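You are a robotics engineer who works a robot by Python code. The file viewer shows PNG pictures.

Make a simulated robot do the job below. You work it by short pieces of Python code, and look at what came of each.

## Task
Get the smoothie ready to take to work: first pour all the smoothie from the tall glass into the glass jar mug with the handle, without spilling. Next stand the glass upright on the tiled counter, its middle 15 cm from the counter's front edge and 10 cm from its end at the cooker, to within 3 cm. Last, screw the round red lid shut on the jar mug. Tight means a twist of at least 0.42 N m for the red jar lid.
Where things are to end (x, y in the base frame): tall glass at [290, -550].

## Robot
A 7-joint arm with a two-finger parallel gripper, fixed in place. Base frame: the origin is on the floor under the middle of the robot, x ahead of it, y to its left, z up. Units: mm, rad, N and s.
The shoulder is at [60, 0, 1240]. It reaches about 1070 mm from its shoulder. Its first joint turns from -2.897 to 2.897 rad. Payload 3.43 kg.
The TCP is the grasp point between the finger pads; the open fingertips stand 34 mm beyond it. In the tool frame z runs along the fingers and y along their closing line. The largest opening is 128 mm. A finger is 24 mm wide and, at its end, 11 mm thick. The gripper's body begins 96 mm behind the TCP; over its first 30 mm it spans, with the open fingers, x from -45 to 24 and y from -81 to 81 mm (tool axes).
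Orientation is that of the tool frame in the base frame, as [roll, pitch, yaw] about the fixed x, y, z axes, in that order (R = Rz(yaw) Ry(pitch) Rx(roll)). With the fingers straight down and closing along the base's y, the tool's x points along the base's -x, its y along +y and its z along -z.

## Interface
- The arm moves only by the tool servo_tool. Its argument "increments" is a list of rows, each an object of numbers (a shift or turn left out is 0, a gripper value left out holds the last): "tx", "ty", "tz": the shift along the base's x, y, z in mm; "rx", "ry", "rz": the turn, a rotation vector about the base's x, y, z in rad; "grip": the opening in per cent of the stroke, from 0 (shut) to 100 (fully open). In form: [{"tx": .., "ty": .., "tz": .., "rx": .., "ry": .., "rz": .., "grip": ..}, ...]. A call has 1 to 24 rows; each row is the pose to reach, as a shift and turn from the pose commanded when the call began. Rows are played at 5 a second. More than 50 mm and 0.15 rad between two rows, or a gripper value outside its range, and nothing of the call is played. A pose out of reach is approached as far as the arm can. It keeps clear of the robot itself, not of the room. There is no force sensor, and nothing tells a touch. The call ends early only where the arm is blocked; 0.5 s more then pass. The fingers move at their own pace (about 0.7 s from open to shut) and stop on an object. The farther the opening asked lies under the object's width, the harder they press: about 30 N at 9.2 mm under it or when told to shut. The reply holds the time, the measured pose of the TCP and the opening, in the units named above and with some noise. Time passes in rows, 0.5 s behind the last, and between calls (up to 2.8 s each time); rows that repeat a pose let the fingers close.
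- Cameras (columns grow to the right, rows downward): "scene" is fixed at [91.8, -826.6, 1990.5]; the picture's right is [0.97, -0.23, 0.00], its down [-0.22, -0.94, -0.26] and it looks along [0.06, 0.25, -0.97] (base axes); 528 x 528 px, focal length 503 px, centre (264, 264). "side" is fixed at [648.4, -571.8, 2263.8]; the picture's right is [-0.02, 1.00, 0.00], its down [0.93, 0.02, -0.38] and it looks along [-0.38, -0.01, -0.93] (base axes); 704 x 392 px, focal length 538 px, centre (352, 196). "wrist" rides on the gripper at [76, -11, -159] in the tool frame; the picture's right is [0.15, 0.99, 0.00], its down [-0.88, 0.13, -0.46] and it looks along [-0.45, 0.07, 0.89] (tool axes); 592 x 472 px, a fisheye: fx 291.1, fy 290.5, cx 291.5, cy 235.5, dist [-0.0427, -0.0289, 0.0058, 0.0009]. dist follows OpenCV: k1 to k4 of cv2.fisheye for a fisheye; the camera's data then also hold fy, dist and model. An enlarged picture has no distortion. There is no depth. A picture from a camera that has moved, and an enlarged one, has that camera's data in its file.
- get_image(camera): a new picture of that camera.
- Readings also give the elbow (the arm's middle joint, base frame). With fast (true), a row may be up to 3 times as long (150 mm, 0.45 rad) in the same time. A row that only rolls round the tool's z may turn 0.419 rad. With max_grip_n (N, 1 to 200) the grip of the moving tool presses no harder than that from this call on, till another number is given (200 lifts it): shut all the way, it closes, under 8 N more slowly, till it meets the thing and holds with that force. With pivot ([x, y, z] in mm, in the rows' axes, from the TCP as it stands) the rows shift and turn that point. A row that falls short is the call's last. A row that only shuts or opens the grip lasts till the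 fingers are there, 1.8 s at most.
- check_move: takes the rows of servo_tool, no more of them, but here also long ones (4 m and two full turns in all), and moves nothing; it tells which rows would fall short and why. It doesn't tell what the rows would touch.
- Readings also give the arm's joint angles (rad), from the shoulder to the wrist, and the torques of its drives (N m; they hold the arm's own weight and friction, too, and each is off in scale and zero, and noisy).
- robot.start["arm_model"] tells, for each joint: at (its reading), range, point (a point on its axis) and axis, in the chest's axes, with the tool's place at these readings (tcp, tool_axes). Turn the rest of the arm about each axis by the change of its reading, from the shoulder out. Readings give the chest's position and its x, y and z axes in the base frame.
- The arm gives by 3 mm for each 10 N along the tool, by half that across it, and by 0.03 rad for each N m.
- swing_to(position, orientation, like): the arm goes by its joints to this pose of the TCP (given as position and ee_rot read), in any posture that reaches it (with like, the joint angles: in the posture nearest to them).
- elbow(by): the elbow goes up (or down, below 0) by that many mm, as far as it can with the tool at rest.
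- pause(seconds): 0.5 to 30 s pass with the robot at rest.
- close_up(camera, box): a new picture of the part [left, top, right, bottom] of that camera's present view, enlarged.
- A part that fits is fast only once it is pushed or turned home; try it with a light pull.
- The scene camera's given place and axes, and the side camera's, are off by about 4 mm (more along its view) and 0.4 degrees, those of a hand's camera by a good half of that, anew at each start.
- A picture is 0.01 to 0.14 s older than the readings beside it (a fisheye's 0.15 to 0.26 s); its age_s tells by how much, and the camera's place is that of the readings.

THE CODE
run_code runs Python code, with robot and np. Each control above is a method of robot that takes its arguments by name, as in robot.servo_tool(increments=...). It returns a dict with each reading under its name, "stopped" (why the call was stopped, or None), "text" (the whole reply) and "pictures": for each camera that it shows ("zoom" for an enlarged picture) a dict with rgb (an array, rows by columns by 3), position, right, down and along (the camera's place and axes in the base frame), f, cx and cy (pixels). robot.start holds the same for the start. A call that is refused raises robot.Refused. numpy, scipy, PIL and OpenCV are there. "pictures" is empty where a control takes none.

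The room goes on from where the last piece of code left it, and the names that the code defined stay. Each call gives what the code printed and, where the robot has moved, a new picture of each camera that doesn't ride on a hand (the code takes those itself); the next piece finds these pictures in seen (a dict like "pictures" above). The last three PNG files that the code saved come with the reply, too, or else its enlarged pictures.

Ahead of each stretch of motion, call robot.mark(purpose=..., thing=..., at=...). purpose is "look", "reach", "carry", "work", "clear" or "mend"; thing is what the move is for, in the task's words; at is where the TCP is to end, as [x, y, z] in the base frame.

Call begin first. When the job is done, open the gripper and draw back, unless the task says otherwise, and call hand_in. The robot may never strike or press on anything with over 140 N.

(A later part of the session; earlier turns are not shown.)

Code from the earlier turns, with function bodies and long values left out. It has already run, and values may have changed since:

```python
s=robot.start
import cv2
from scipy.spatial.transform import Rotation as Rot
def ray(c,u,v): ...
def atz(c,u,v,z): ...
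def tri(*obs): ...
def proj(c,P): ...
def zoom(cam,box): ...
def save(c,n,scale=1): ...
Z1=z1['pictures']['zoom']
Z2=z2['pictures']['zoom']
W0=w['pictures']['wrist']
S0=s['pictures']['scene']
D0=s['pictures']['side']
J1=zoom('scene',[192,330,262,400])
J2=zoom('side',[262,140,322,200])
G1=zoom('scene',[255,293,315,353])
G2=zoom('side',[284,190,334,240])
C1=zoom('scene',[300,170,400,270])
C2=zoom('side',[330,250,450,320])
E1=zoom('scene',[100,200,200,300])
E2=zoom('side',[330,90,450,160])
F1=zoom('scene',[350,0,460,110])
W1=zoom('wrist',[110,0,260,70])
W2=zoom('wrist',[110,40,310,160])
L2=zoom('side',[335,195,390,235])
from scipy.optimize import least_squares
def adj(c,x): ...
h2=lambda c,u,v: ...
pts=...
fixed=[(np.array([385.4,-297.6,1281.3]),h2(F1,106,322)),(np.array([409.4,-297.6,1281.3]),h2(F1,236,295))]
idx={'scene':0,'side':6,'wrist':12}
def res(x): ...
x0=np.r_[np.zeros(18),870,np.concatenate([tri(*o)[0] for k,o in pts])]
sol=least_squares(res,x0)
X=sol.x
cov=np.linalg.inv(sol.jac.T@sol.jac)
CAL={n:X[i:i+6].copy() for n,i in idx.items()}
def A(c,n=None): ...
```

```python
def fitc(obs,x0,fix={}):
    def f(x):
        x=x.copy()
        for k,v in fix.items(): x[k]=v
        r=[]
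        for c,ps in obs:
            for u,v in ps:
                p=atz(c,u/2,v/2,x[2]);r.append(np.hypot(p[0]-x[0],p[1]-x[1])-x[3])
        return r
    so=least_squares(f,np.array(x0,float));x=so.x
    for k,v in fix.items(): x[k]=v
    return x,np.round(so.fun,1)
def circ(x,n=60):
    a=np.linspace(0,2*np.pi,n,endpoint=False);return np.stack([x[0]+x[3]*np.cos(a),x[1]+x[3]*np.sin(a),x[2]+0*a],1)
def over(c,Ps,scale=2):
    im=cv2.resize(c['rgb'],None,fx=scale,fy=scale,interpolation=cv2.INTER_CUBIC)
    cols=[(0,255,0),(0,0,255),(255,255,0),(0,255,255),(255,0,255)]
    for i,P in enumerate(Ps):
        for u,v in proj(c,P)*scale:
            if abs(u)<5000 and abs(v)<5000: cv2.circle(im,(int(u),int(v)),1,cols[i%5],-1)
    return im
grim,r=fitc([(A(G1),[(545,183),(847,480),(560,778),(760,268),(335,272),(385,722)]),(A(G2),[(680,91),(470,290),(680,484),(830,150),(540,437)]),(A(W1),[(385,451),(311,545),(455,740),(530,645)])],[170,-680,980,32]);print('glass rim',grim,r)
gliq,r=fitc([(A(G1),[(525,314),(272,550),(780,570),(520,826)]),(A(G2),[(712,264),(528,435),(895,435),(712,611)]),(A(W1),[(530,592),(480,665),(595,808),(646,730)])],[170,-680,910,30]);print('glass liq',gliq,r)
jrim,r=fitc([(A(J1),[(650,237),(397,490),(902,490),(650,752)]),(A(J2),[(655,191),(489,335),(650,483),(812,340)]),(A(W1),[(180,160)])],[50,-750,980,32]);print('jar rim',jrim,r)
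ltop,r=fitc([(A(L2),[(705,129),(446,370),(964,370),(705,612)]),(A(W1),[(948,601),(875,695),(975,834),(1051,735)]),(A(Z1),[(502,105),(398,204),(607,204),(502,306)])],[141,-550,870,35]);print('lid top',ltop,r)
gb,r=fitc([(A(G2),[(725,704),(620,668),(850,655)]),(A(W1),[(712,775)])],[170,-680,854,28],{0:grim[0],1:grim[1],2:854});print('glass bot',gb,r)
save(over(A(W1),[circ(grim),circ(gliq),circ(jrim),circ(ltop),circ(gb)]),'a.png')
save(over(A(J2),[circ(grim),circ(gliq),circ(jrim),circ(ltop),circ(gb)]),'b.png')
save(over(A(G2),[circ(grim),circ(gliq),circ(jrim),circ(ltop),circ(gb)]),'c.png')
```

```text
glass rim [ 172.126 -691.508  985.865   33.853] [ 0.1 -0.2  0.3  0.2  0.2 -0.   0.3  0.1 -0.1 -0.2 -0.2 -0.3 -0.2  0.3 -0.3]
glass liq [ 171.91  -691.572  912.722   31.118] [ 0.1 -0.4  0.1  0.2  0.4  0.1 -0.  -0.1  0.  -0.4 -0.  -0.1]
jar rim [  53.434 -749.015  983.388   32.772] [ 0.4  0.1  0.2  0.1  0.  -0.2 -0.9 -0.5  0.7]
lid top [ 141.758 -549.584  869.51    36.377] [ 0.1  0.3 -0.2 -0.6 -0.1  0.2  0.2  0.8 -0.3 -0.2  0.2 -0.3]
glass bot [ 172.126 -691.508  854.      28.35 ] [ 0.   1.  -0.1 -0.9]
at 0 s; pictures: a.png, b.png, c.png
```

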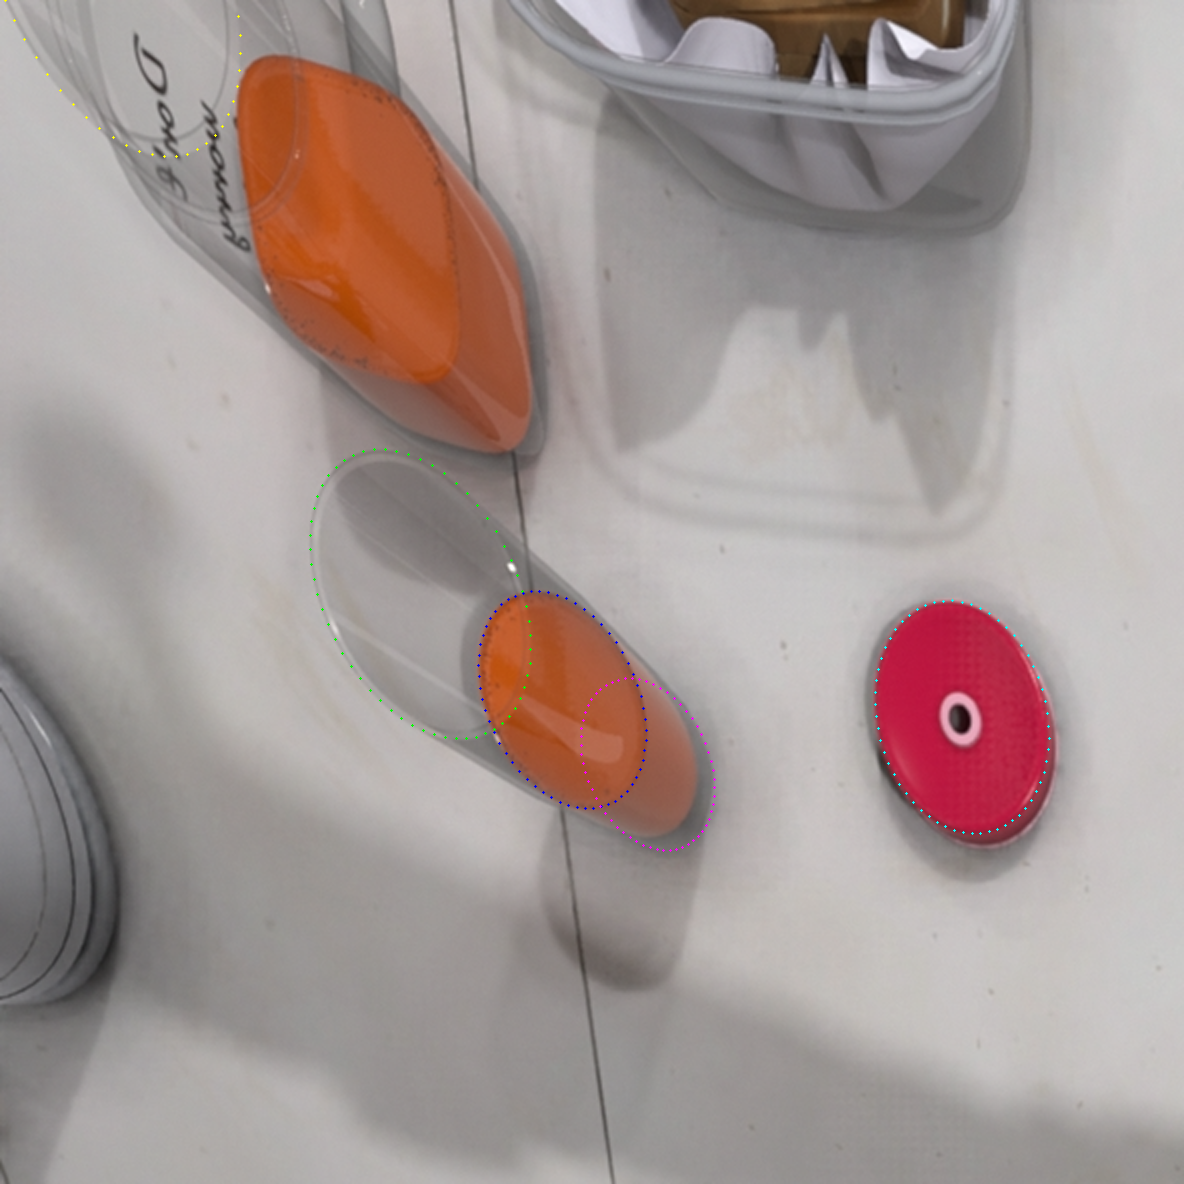

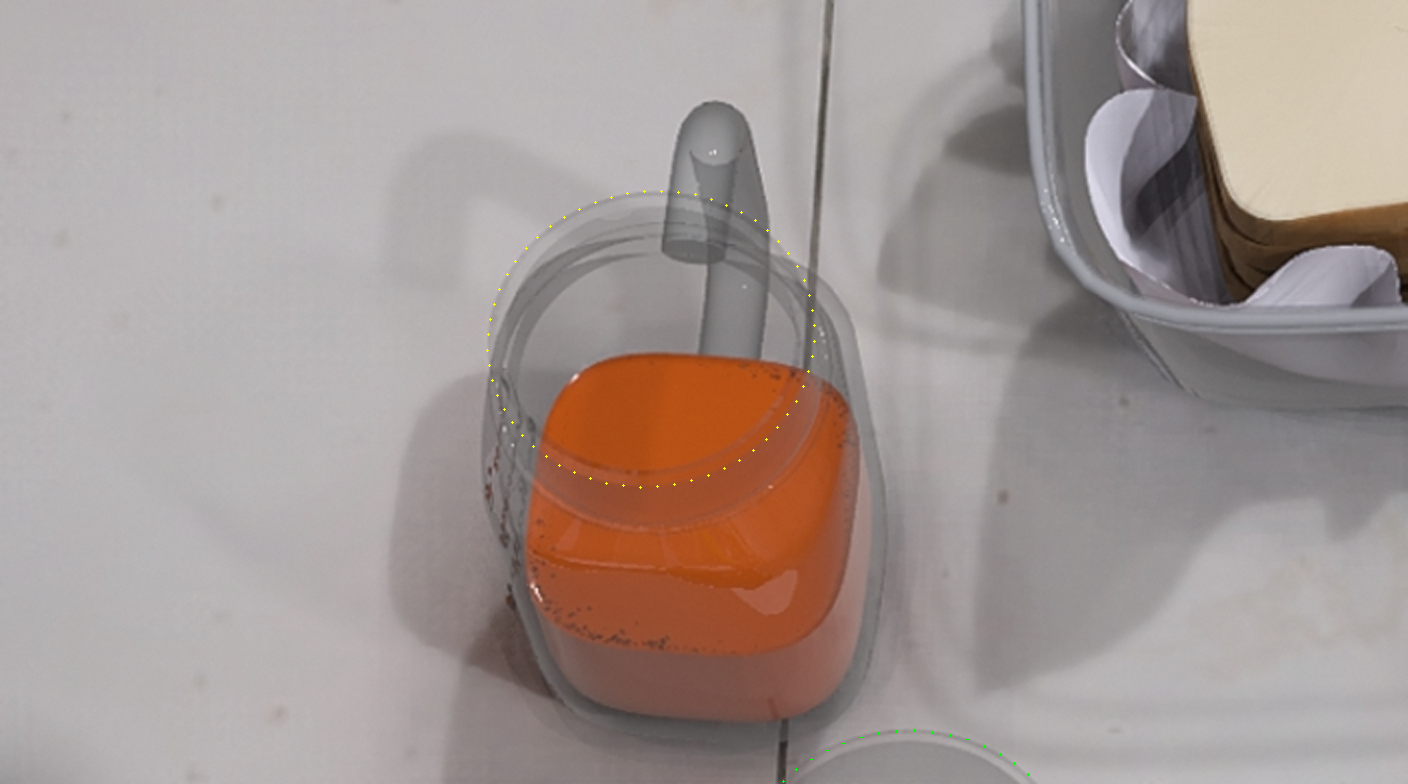

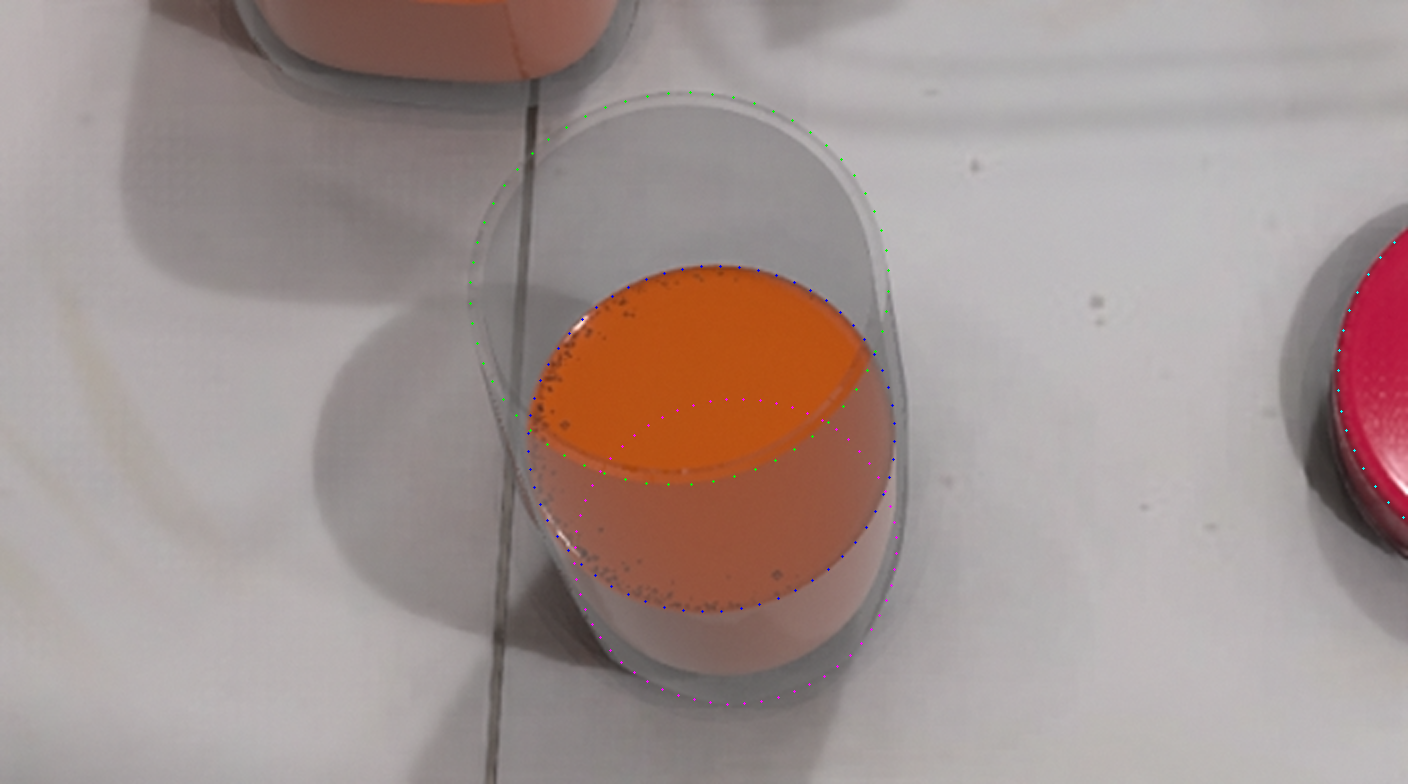

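```python
am=s['arm_model'];Q0=np.array(am['at']);PT=np.array(am['point']);AX=np.array(am['axis']);AX/=np.linalg.norm(AX,axis=1)[:,None];RNG=np.array(am['range'])
CH=np.array([60.,0,1240]);T0=np.array(am['tcp']);TA=np.array(am['tool_axes']).T
def fk(q,full=False):
    R=np.eye(3);t=np.zeros(3);ps=[];ax=[]
    for i in range(7):
        ps.append(R@PT[i]+t+CH);ax.append(R@AX[i])
        Ri=Rot.from_rotvec(AX[i]*(q[i]-Q0[i])).as_matrix()
        t=R@(PT[i]-Ri@PT[i])+t;R=R@Ri
    p=R@T0+t+CH
    return (p,R@TA,np.array(ps),np.array(ax)) if full else (p,R@TA)
def jac(q):
    p,R,ps,ax=fk(q,True)
    return np.vstack([np.cross(ax,p-ps).T,ax.T])
def ik(p,R,q,it=30):
    q=np.array(q,float)
    for _ in range(it):
        p0,R0=fk(q);e=np.r_[(p-p0)/300,Rot.from_matrix(R@R0.T).as_rotvec()]
        if np.linalg.norm(e)<1e-4: break
        J=jac(q);J[:3]/=300
        q=q+J.T@np.linalg.solve(J@J.T+1e-4*np.eye(6),e)*min(1,0.3/np.linalg.norm(e))
    return q
def sideR(az,a):
    # tool points along azimuth az (deg from -y toward +x), a deg below the horizontal, camera on top
    az,a=np.radians([az,a]);h=np.array([np.sin(az),-np.cos(az),0]);up=np.array([0,0,1.])
    z=h*np.cos(a)-up*np.sin(a);x=h*np.sin(a)+up*np.cos(a)
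    return np.stack([x,np.cross(z,x),z],1)
def interp(p0,R0,p1,R1,n):
    rv=Rot.from_matrix(R1@R0.T).as_rotvec()
    return [(p0+(p1-p0)*k/n,Rot.from_rotvec(rv*k/n).as_matrix()@R0) for k in range(1,n+1)]
Pc=np.array([397.6,-361.8,1315.3]);Rc=np.diag([-1.,1,-1])
def rows_of(path,grips=None,P=None,R=None):
    P=Pc if P is None else P;R=Rc if R is None else R
    out=[]
    for i,(p,Rm) in enumerate(path):
        d=p-P;rv=Rot.from_matrix(Rm@R.T).as_rotvec()
        if out: # keep the rotation vector continuous past half a turn
            pr=np.array([out[-1][k] for k in('rx','ry','rz')]);n=np.linalg.norm(rv)
            if n>1e-6:
                alt=rv*(n-2*np.pi)/n
                if np.linalg.norm(alt-pr)<np.linalg.norm(rv-pr): rv=alt
        r=dict(zip(('tx','ty','tz','rx','ry','rz'),[round(float(v),4) for v in np.r_[d,rv]]))
        if grips is not None and grips[i] is not None: r['grip']=float(grips[i])
        out.append(r)
    return out
for az in (-20,0,15):
  for a in (15,25):
    Rg=sideR(az,a);pg=np.array([172,-691.5,922]);pre=pg-110*Rg[:,2]
    q=Q0.copy()
    for p,R in interp(Pc,Rc,pre,Rg,12)+interp(pre,Rg,pg,Rg,3): q=ik(p,R,q)
    print(az,a,q,fk(q,True)[2][3])
Rg=sideR(0,20);pre=pg-110*Rg[:,2]
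Rp=Rot.from_rotvec([0,-np.radians(120),0]).as_matrix()@Rg
pp=np.array([110,-749,1060.])
c=robot.check_move(increments=rows_of([(pre,Rg),(pg,Rg),(pg+[0,0,60],Rg),(pp,Rp)]));print(c['text'])
print('blender top',tri((A(S0),253,512),(A(D0),179,139)))
print('blender handle',tri((A(S0),288,450),(A(D0),217,193)))
print('box rim',tri((A(E1),900/2,665/2),(A(Z2),522,85)),'bread',tri((A(E1),870/2,880/2),(A(E2),412/2,695/2)))
K1=zoom('scene',[190,400,430,528]);K2=zoom('side',[130,100,260,280]);save(K1,'a.png',2);save(K2,'b.png',2)
```

```text
-20 15 [ 0.174  0.821  1.57   1.839 -0.788 -0.444 -3.194] [366.174 -94.995 943.99 ]
-20 25 [ 0.235  1.021  1.633  1.862 -0.739 -0.56  -3.457] [ 409.605 -125.155 1010.807]
0 15 [ 0.224  0.647  1.536  1.954 -0.025 -0.726 -3.79 ] [307.362 -98.012 894.221]
0 25 [ 0.301  0.958  1.651  1.971 -0.156 -0.891 -4.058] [ 385.85  -143.405  987.698]
15 15 [ 0.357  0.767  1.638  1.962  0.323 -1.056 -4.271] [ 326.604 -142.473  925.376]
15 25 [ 0.441  1.093  1.751  1.978  0.022 -1.204 -4.488] [ 388.756 -199.447 1033.728]
every row is in reach
blender top (array([   34.437, -1002.632,  1088.657]), [4.23, 4.23])
blender handle (array([ 116.4  , -936.313,  940.706]), [1.86, 1.86])
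box rim (array([  -4.201, -513.285,  919.027]), [6.57, 6.57]) bread (array([ -23.523, -549.97 ,  917.772]), [0.93, 0.93])
at 0 s; pictures: scene, side, a.png, b.png
```

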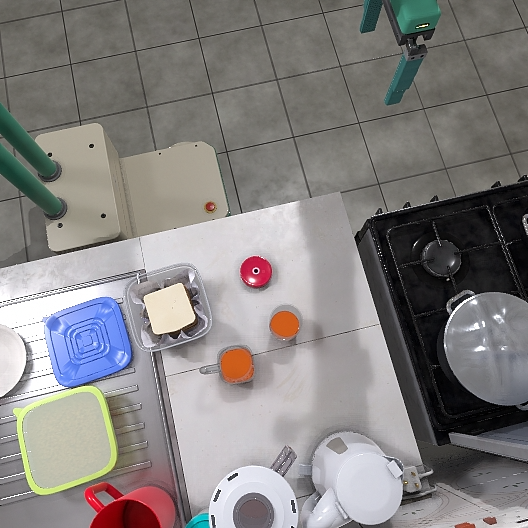

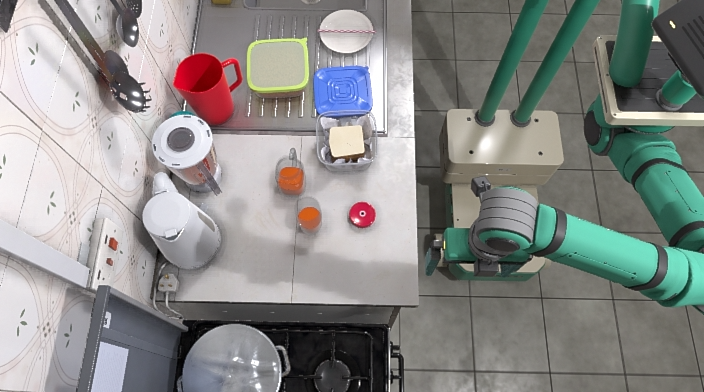

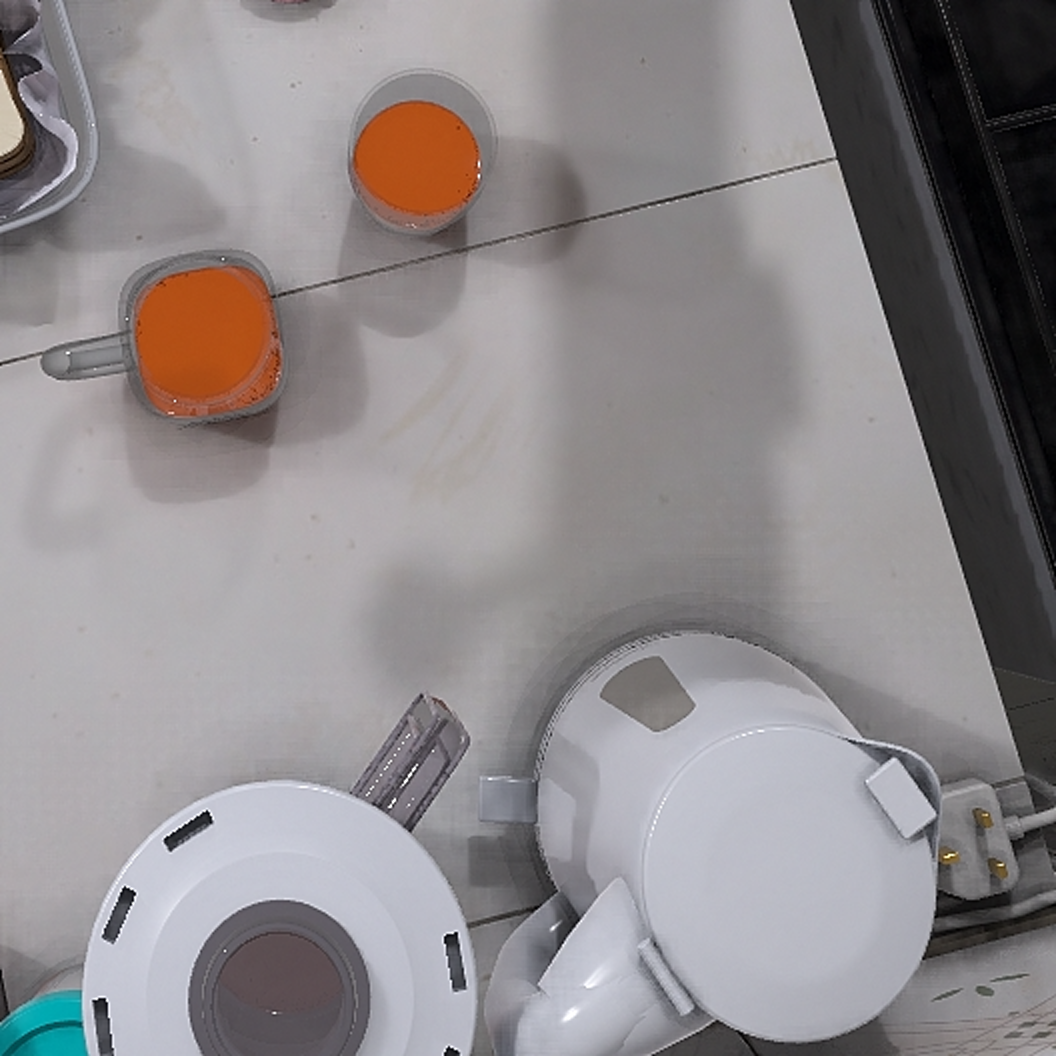

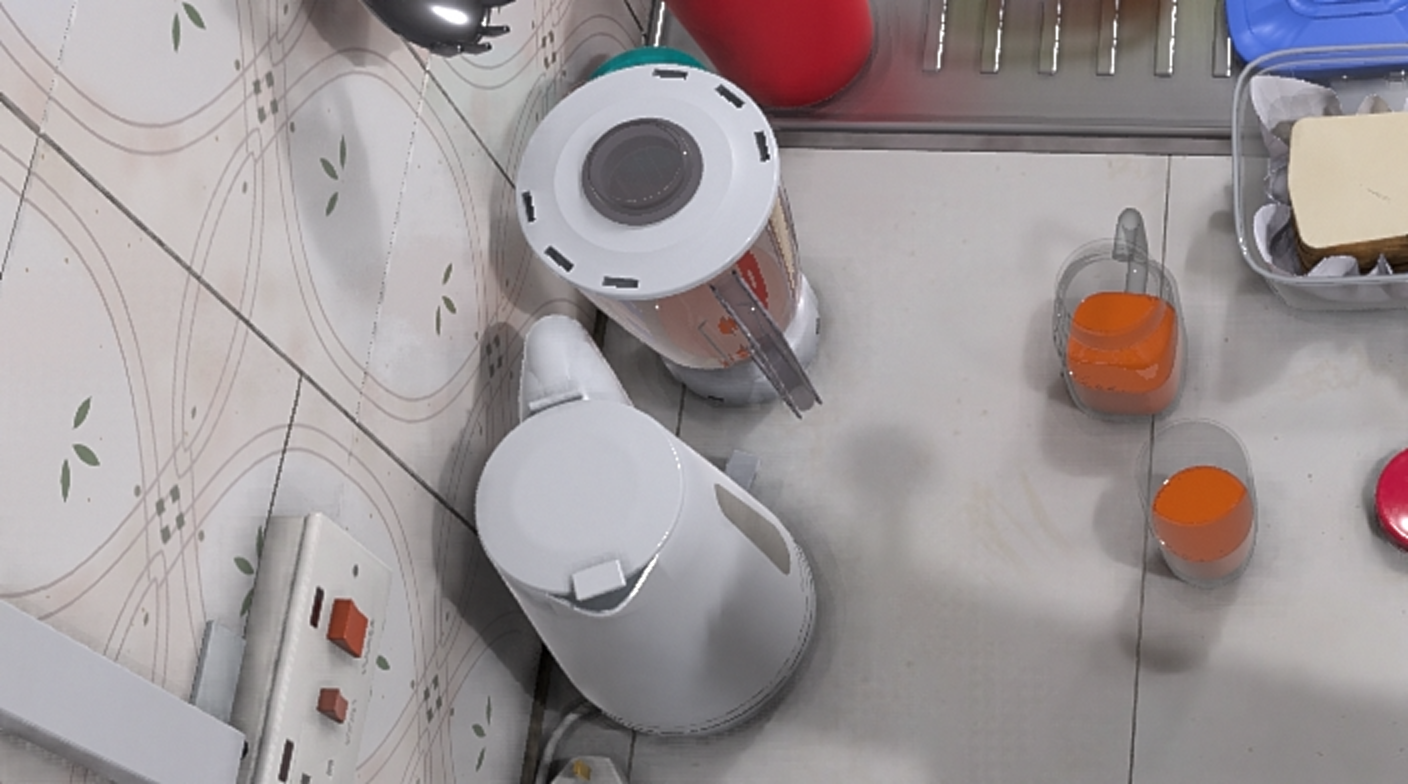

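```python
def family(p,R,q,n=40,step=0.15):
    q=ik(p,R,q,100);out=[]
    for sg in(-1,1):
        qq=q.copy();prev=None;lst=[]
        for k in range(n):
            J=jac(qq);J[:3]/=300;nv=np.linalg.svd(J)[2][-1]
            if prev is None: nv=nv*sg*np.sign(nv[1])
            elif nv@prev<0: nv=-nv
            prev=nv;qq=ik(p,R,qq+nv*step);lst.append(qq.copy())
        out=lst[::-1]+[q] if sg<0 else out+lst
    return out
def show(p,R,q,every=3,n=24):
    for qq in family(p,R,q,n)[::every]:
        ok=np.all((qq>RNG[:,0])&(qq<RNG[:,1]))
        print(qq,fk(qq,True)[2][3].round(),ok)
for az in (0,-20):
    Rg=sideR(az,20);pre=pg-110*Rg[:,2];q=Q0.copy()
    for p,R in interp(Pc,Rc,pre,Rg,12)+interp(pre,Rg,pg,Rg,3): q=ik(p,R,q)
    print('az',az);show(pg,Rg,q)
```

```text
az 0
[ 2.036  0.286 -0.833  1.967 -0.284 -1.035 -2.669] [  20. -146.  831.] True
[ 1.763  0.231 -0.499  1.967 -0.281 -1.008 -2.78 ] [  53. -135.  825.] True
[ 1.475  0.209 -0.166  1.967 -0.276 -0.987 -2.864] [  79. -128.  823.] True
[ 1.183  0.209  0.167  1.967 -0.27  -0.969 -2.941] [ 103. -122.  823.] True
[ 0.895  0.231  0.5    1.967 -0.262 -0.95  -3.028] [ 129. -117.  825.] False
[ 0.624  0.285  0.833  1.967 -0.247 -0.925 -3.145] [ 163. -111.  831.] False
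[ 0.402  0.399  1.149  1.967 -0.216 -0.891 -3.331] [ 215. -106.  846.] False
[ 0.283  0.586  1.407  1.967 -0.158 -0.85  -3.609] [ 285. -107.  882.] False
[ 0.26   0.805  1.599  1.967 -0.074 -0.822 -3.937] [ 352. -119.  938.] False
[ 0.29   1.029  1.758  1.967  0.021 -0.815 -4.279] [ 402. -143. 1009.] False
[ 0.355  1.248  1.909  1.967  0.115 -0.832 -4.623] [ 429. -177. 1089.] False
[ 0.451  1.459  2.071  1.967  0.194 -0.872 -4.961] [ 431. -219. 1172.] False
[ 0.582  1.655  2.255  1.967  0.251 -0.93  -5.286] [ 406. -265. 1251.] False
[ 0.751  1.82   2.469  1.967  0.28  -0.999 -5.593] [ 356. -311. 1317.] False
[ 0.956  1.941  2.713  1.967  0.283 -1.07  -5.878] [ 288. -352. 1363.] False
[ 1.185  2.005  2.977  1.967  0.265 -1.137 -6.142] [ 208. -383. 1387.] False
[ 1.425  2.012  3.251  1.967  0.23  -1.196 -6.397] [ 124. -405. 1389.] False
az -20
[ 1.865  0.395 -0.863  1.854 -0.654 -1.337 -2.254] [  34. -192.  849.] True
[ 1.613  0.321 -0.528  1.854 -0.708 -1.257 -2.357] [  73. -171.  839.] True
[ 1.339  0.29  -0.19   1.854 -0.745 -1.192 -2.435] [ 105. -156.  835.] True
[ 1.059  0.288  0.148  1.854 -0.774 -1.131 -2.505] [ 134. -144.  835.] True
[ 0.783  0.315  0.487  1.854 -0.802 -1.063 -2.58 ] [ 166. -132.  838.] True
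[ 0.527  0.383  0.823  1.854 -0.829 -0.974 -2.679] [ 207. -120.  847.] True
[ 0.325  0.514  1.142  1.854 -0.851 -0.843 -2.827] [ 265. -108.  870.] True
[ 0.221  0.711  1.407  1.854 -0.837 -0.671 -3.048] [ 333. -102.  915.] False
[ 0.202  0.916  1.599  1.854 -0.744 -0.508 -3.338] [ 389. -109.  974.] False
[ 0.22   1.078  1.731  1.854 -0.562 -0.396 -3.67 ] [ 422. -122. 1029.] False
[ 0.248  1.198  1.826  1.854 -0.327 -0.336 -4.015] [ 439. -136. 1072.] False
[ 0.279  1.295  1.904  1.854 -0.071 -0.314 -4.361] [ 448. -151. 1109.] False
[ 0.314  1.385  1.979  1.854  0.189 -0.32  -4.707] [ 452. -167. 1144.] False
[ 0.362  1.482  2.067  1.854  0.437 -0.358 -5.052] [ 451. -186. 1182.] False
[ 0.435  1.599  2.184  1.854  0.652 -0.438 -5.392] [ 441. -213. 1229.] False
[ 0.552  1.739  2.354  1.854  0.797 -0.574 -5.706] [ 414. -252. 1285.] False
[ 0.723  1.872  2.579  1.854  0.851 -0.748 -5.968] [ 365. -297. 1336.] False
at 0 s; pictures: none, as the robot has not moved
```

```python
def ease(n):
    t=np.arange(1,n+1)/n;return t*t*(3-2*t)
def trap(n,f=0.25):
    t=np.arange(1,n+1)/n;v=1/(1-f)
    return np.where(t<f,v*t*t/(2*f),np.where(t>1-f,1-v*(1-t)**2/(2*f),v*(t-f/2)))
def bez(cp,t):
    cp=[np.array(c,float) for c in cp]
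    while len(cp)>1: cp=[a*(1-t)+b*t for a,b in zip(cp,cp[1:])]
    return cp[0]
def slerp(R0,R1,t): return Rot.from_rotvec(Rot.from_matrix(R1@R0.T).as_rotvec()*t).as_matrix()@R0
def steps(path):
    P,R=Pc,Rc;a=b=0
    for p,Rm in path:
        a=max(a,np.linalg.norm(p-P));b=max(b,Rot.from_matrix(Rm@R.T).magnitude());P,R=p,Rm
    return round(a,1),round(b,3)
last=None
def move(path,grips=None,**kw):
    global Pc,Rc,last
    for i in range(0,len(path),24):
        ch=path[i:i+24]
        last=robot.servo_tool(increments=rows_of(ch,None if grips is None else grips[i:i+24]),**kw)
        Pc,Rc=np.array(ch[-1][0],float),ch[-1][1]
        if last['stopped']: print('STOPPED',last['stopped']);break
    return last
def rep(r=None):
    r=r or last
    Rm=Rot.from_euler('xyz',r['ee_rot']).as_matrix()
    print(r['text']);print('err pos',np.array(r['position'])-Pc,'rot',Rot.from_matrix(Rm@Rc.T).as_rotvec())
AZ,INC=-20,20
Rg=sideR(AZ,INC);pg=np.array([172.1,-691.5,922.]);pre=pg-105*Rg[:,2]
ts=trap(18)
path=[(bez([Pc,[330,-450,1130],pre-80*Rg[:,2]+[0,0,25],pre],t),slerp(Rc,Rg,t)) for t in ts]
print(steps(path))
c=robot.check_move(increments=rows_of(path+[(pg,Rg)]));print(c['text'])
if 'every row is in reach' in c['text'] and steps(path)[0]<50 and steps(path)[1]<0.15:
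    robot.mark(purpose='reach',thing='tall glass',at=pg.tolist())
    move(path,list(100-20*ts));rep()
    Wa=robot.get_image(camera='wrist')['pictures']['wrist'];save(Wa,'a.png',2)
```

```text
(np.float64(42.9), 0.124)
every row is in reach
time: 4.8
position: [203.5, -597.0, 957.9]
ee_rot: [-3.134, -1.216, -1.926]
opening: 103.1
joint angles: [-0.077, 0.682, 1.501, 2.105, -0.922, -0.81, -2.995]
joint torques: [-2.34, 23.99, -10.6, 6.5, -0.08, 0.85, -0.28]
elbow: [337.9, -21.2, 905.8]
joints allow a turn about the tool's z of: [6.283, -0.349]
chest position: [60.3, 0.5, 1239.5]
chest axes: [[1.0, 0.0, 0.0001], [0.0, 1.0, 0.0], [-0.0001, 0.0, 1.0]]
err pos [-2.346  1.783 -0.012] rot [ 0.004 -0.004  0.001]
at 5 s; pictures: scene, side, a.png
```

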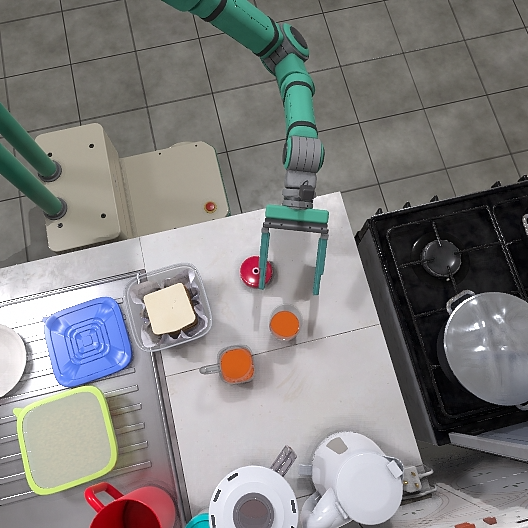

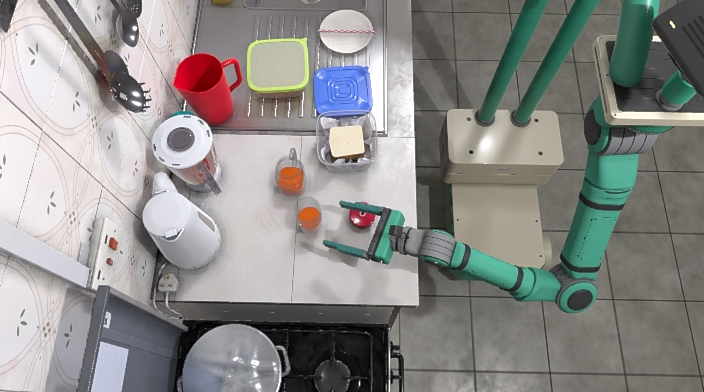

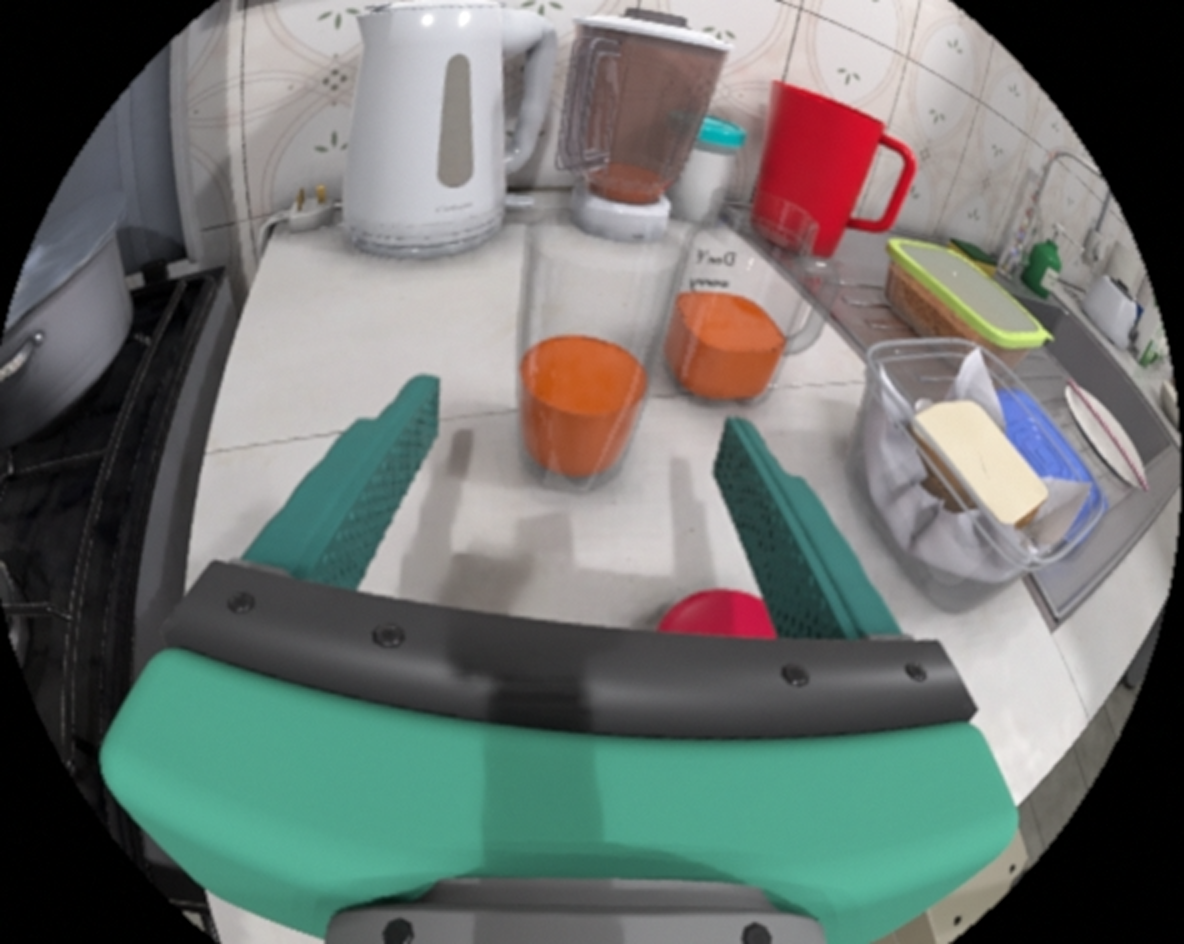

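```python
Wb=zoom('wrist',[245,90,425,270]);Wc=zoom('wrist',[320,85,425,210]);Wd=zoom('wrist',[400,220,580,400])
for c in (Wa,Wb,Wc,Wd): c['n']='wrist'
print({a:b for a,b in Wb.items() if a!='rgb'})
P3=X[19:].reshape(-1,3)
save(over(A(Wb),[circ(grim),circ(gliq),circ(jrim),circ(ltop),circ(gb),P3]),'a.png')
save(over(A(Wc),[circ(jrim,30)]),'b.png');save(over(A(Wd),[P3]),'c.png')
print(proj(A(Wb),P3)*2,proj(A(Wd),P3)*2)
```

```text
{'position': array([ 254.5, -485.5, 1085.9]), 'right': array([-0.948,  0.289,  0.134]), 'down': array([ 0.129,  0.732, -0.669]), 'along': array([-0.291, -0.617, -0.731]), 'f': 790.8, 'cx': 142.9, 'cy': 488.9, 'age_s': 0.224, 'n': 'wrist'}
[[-2417.042  5818.867]
 [-1048.688  3689.291]
 [-1283.229  2891.121]
 [ -349.241  3190.617]
 [ -482.885  1765.906]
 [  -69.045  1817.613]
 [  560.623  1155.521]
 [  832.688   882.812]
 [ 2698.623  2202.671]
 [ 2123.434  1636.827]
 [  701.434  1543.756]] [[-849.431 1667.113]
 [-392.967  956.716]
 [-471.207  690.457]
 [-159.641  790.365]
 [-204.223  315.101]
 [ -66.172  332.35 ]
 [ 143.877  111.485]
 [ 234.634   20.513]
 [ 857.084  460.8  ]
 [ 665.209  272.042]
 [ 190.85   240.995]]
at 5 s; pictures: a.png, b.png, c.png
```

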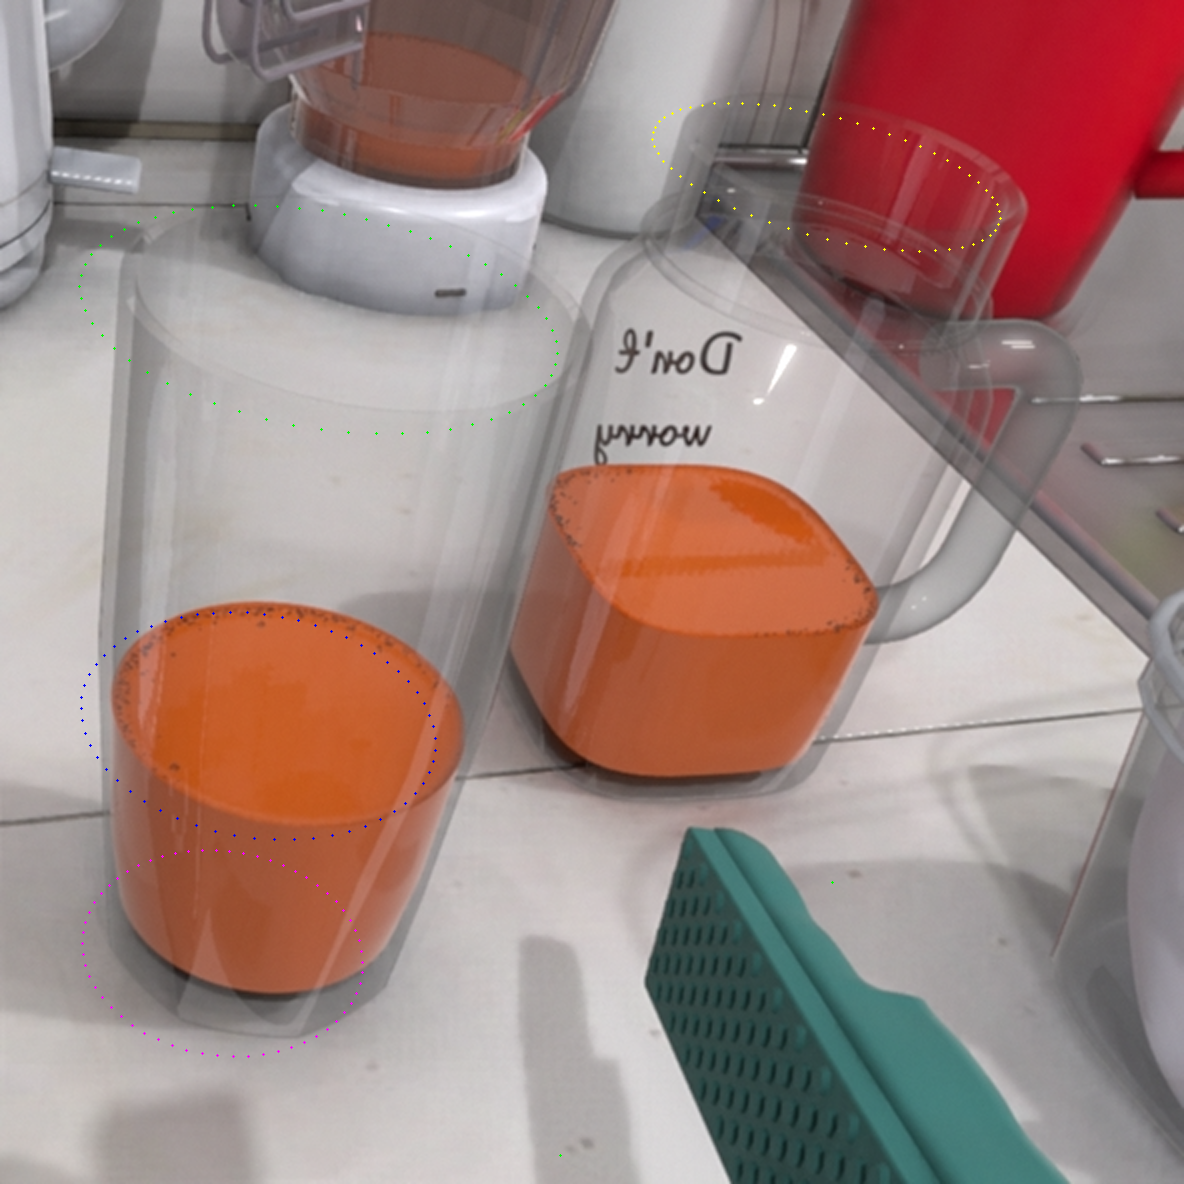

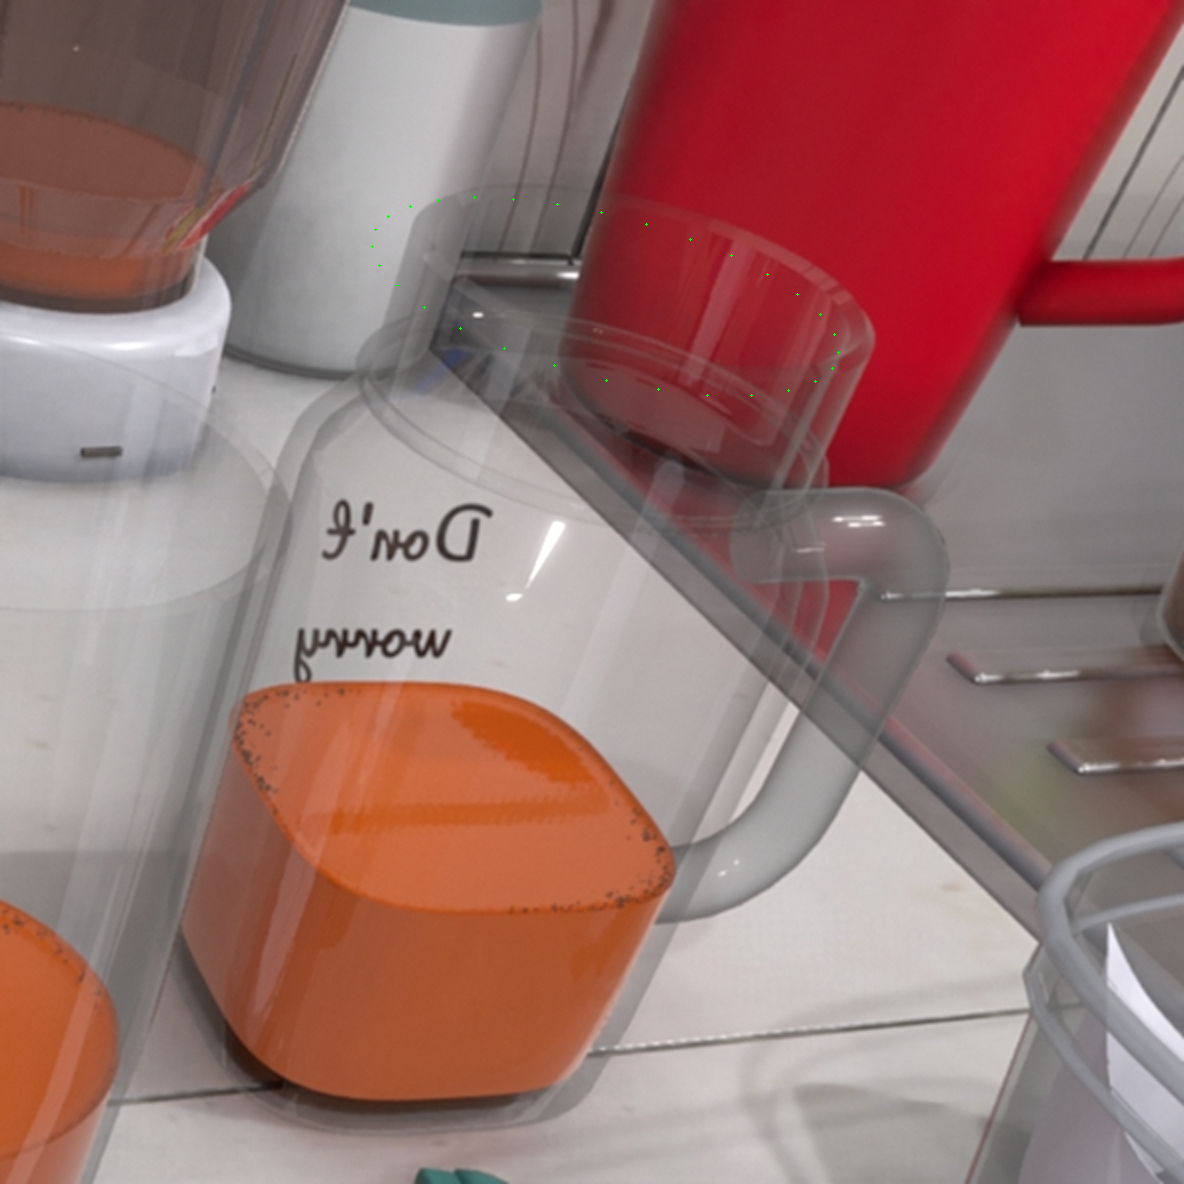

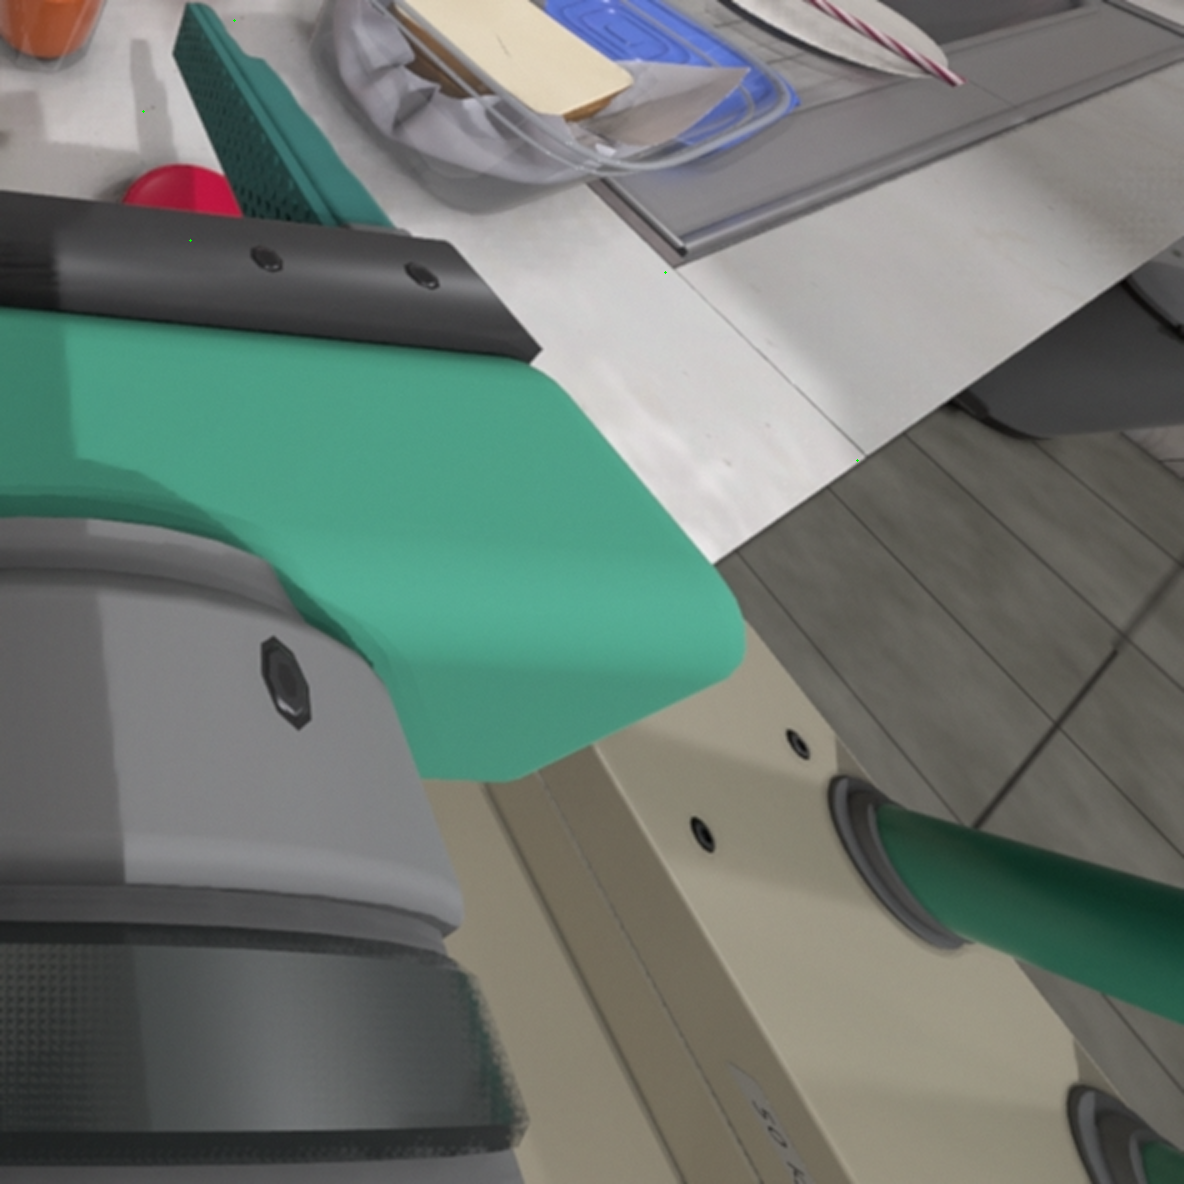

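```python
Fa=zoom('scene',[245,240,345,340]);Fb=zoom('side',[290,190,390,270]);Fa['n']='scene';Fb['n']='side'
Wt=zoom('wrist',[190,150,400,270]);Wt['n']='wrist'
def meas(r=None):
    r=r or last
    return np.array(r['position'],float),Rot.from_euler('xyz',r['ee_rot']).as_matrix(),r['opening']
pm,Rm,op=meas()
tips=np.array([pm+Rm@[sx*12,sy*op/2,34] for sy in(-1,1) for sx in (1,-1)])
print(tips)
for c in (Fa,Fb,Wt): print(proj(A(c),tips)*2)
save(over(A(Fa),[tips]),'a.png');save(over(A(Fb),[tips]),'b.png');save(over(A(Wt),[tips]),'c.png')
```

```text
[[ 239.663 -648.473  957.477]
 [ 242.562 -640.656  934.972]
 [ 142.746 -613.306  957.205]
 [ 145.646 -605.489  934.7  ]]
[[707.58  577.115]
 [700.973 559.073]
 [189.676 520.96 ]
 [194.572 504.214]]
[[545.898 465.475]
 [579.175 502.498]
 [692.854 119.861]
 [723.244 160.74 ]]
[[188.037 473.448]
 [182.805 639.678]
 [950.441 580.004]
 [907.106 735.682]]
at 5 s; pictures: a.png, b.png, c.png
```

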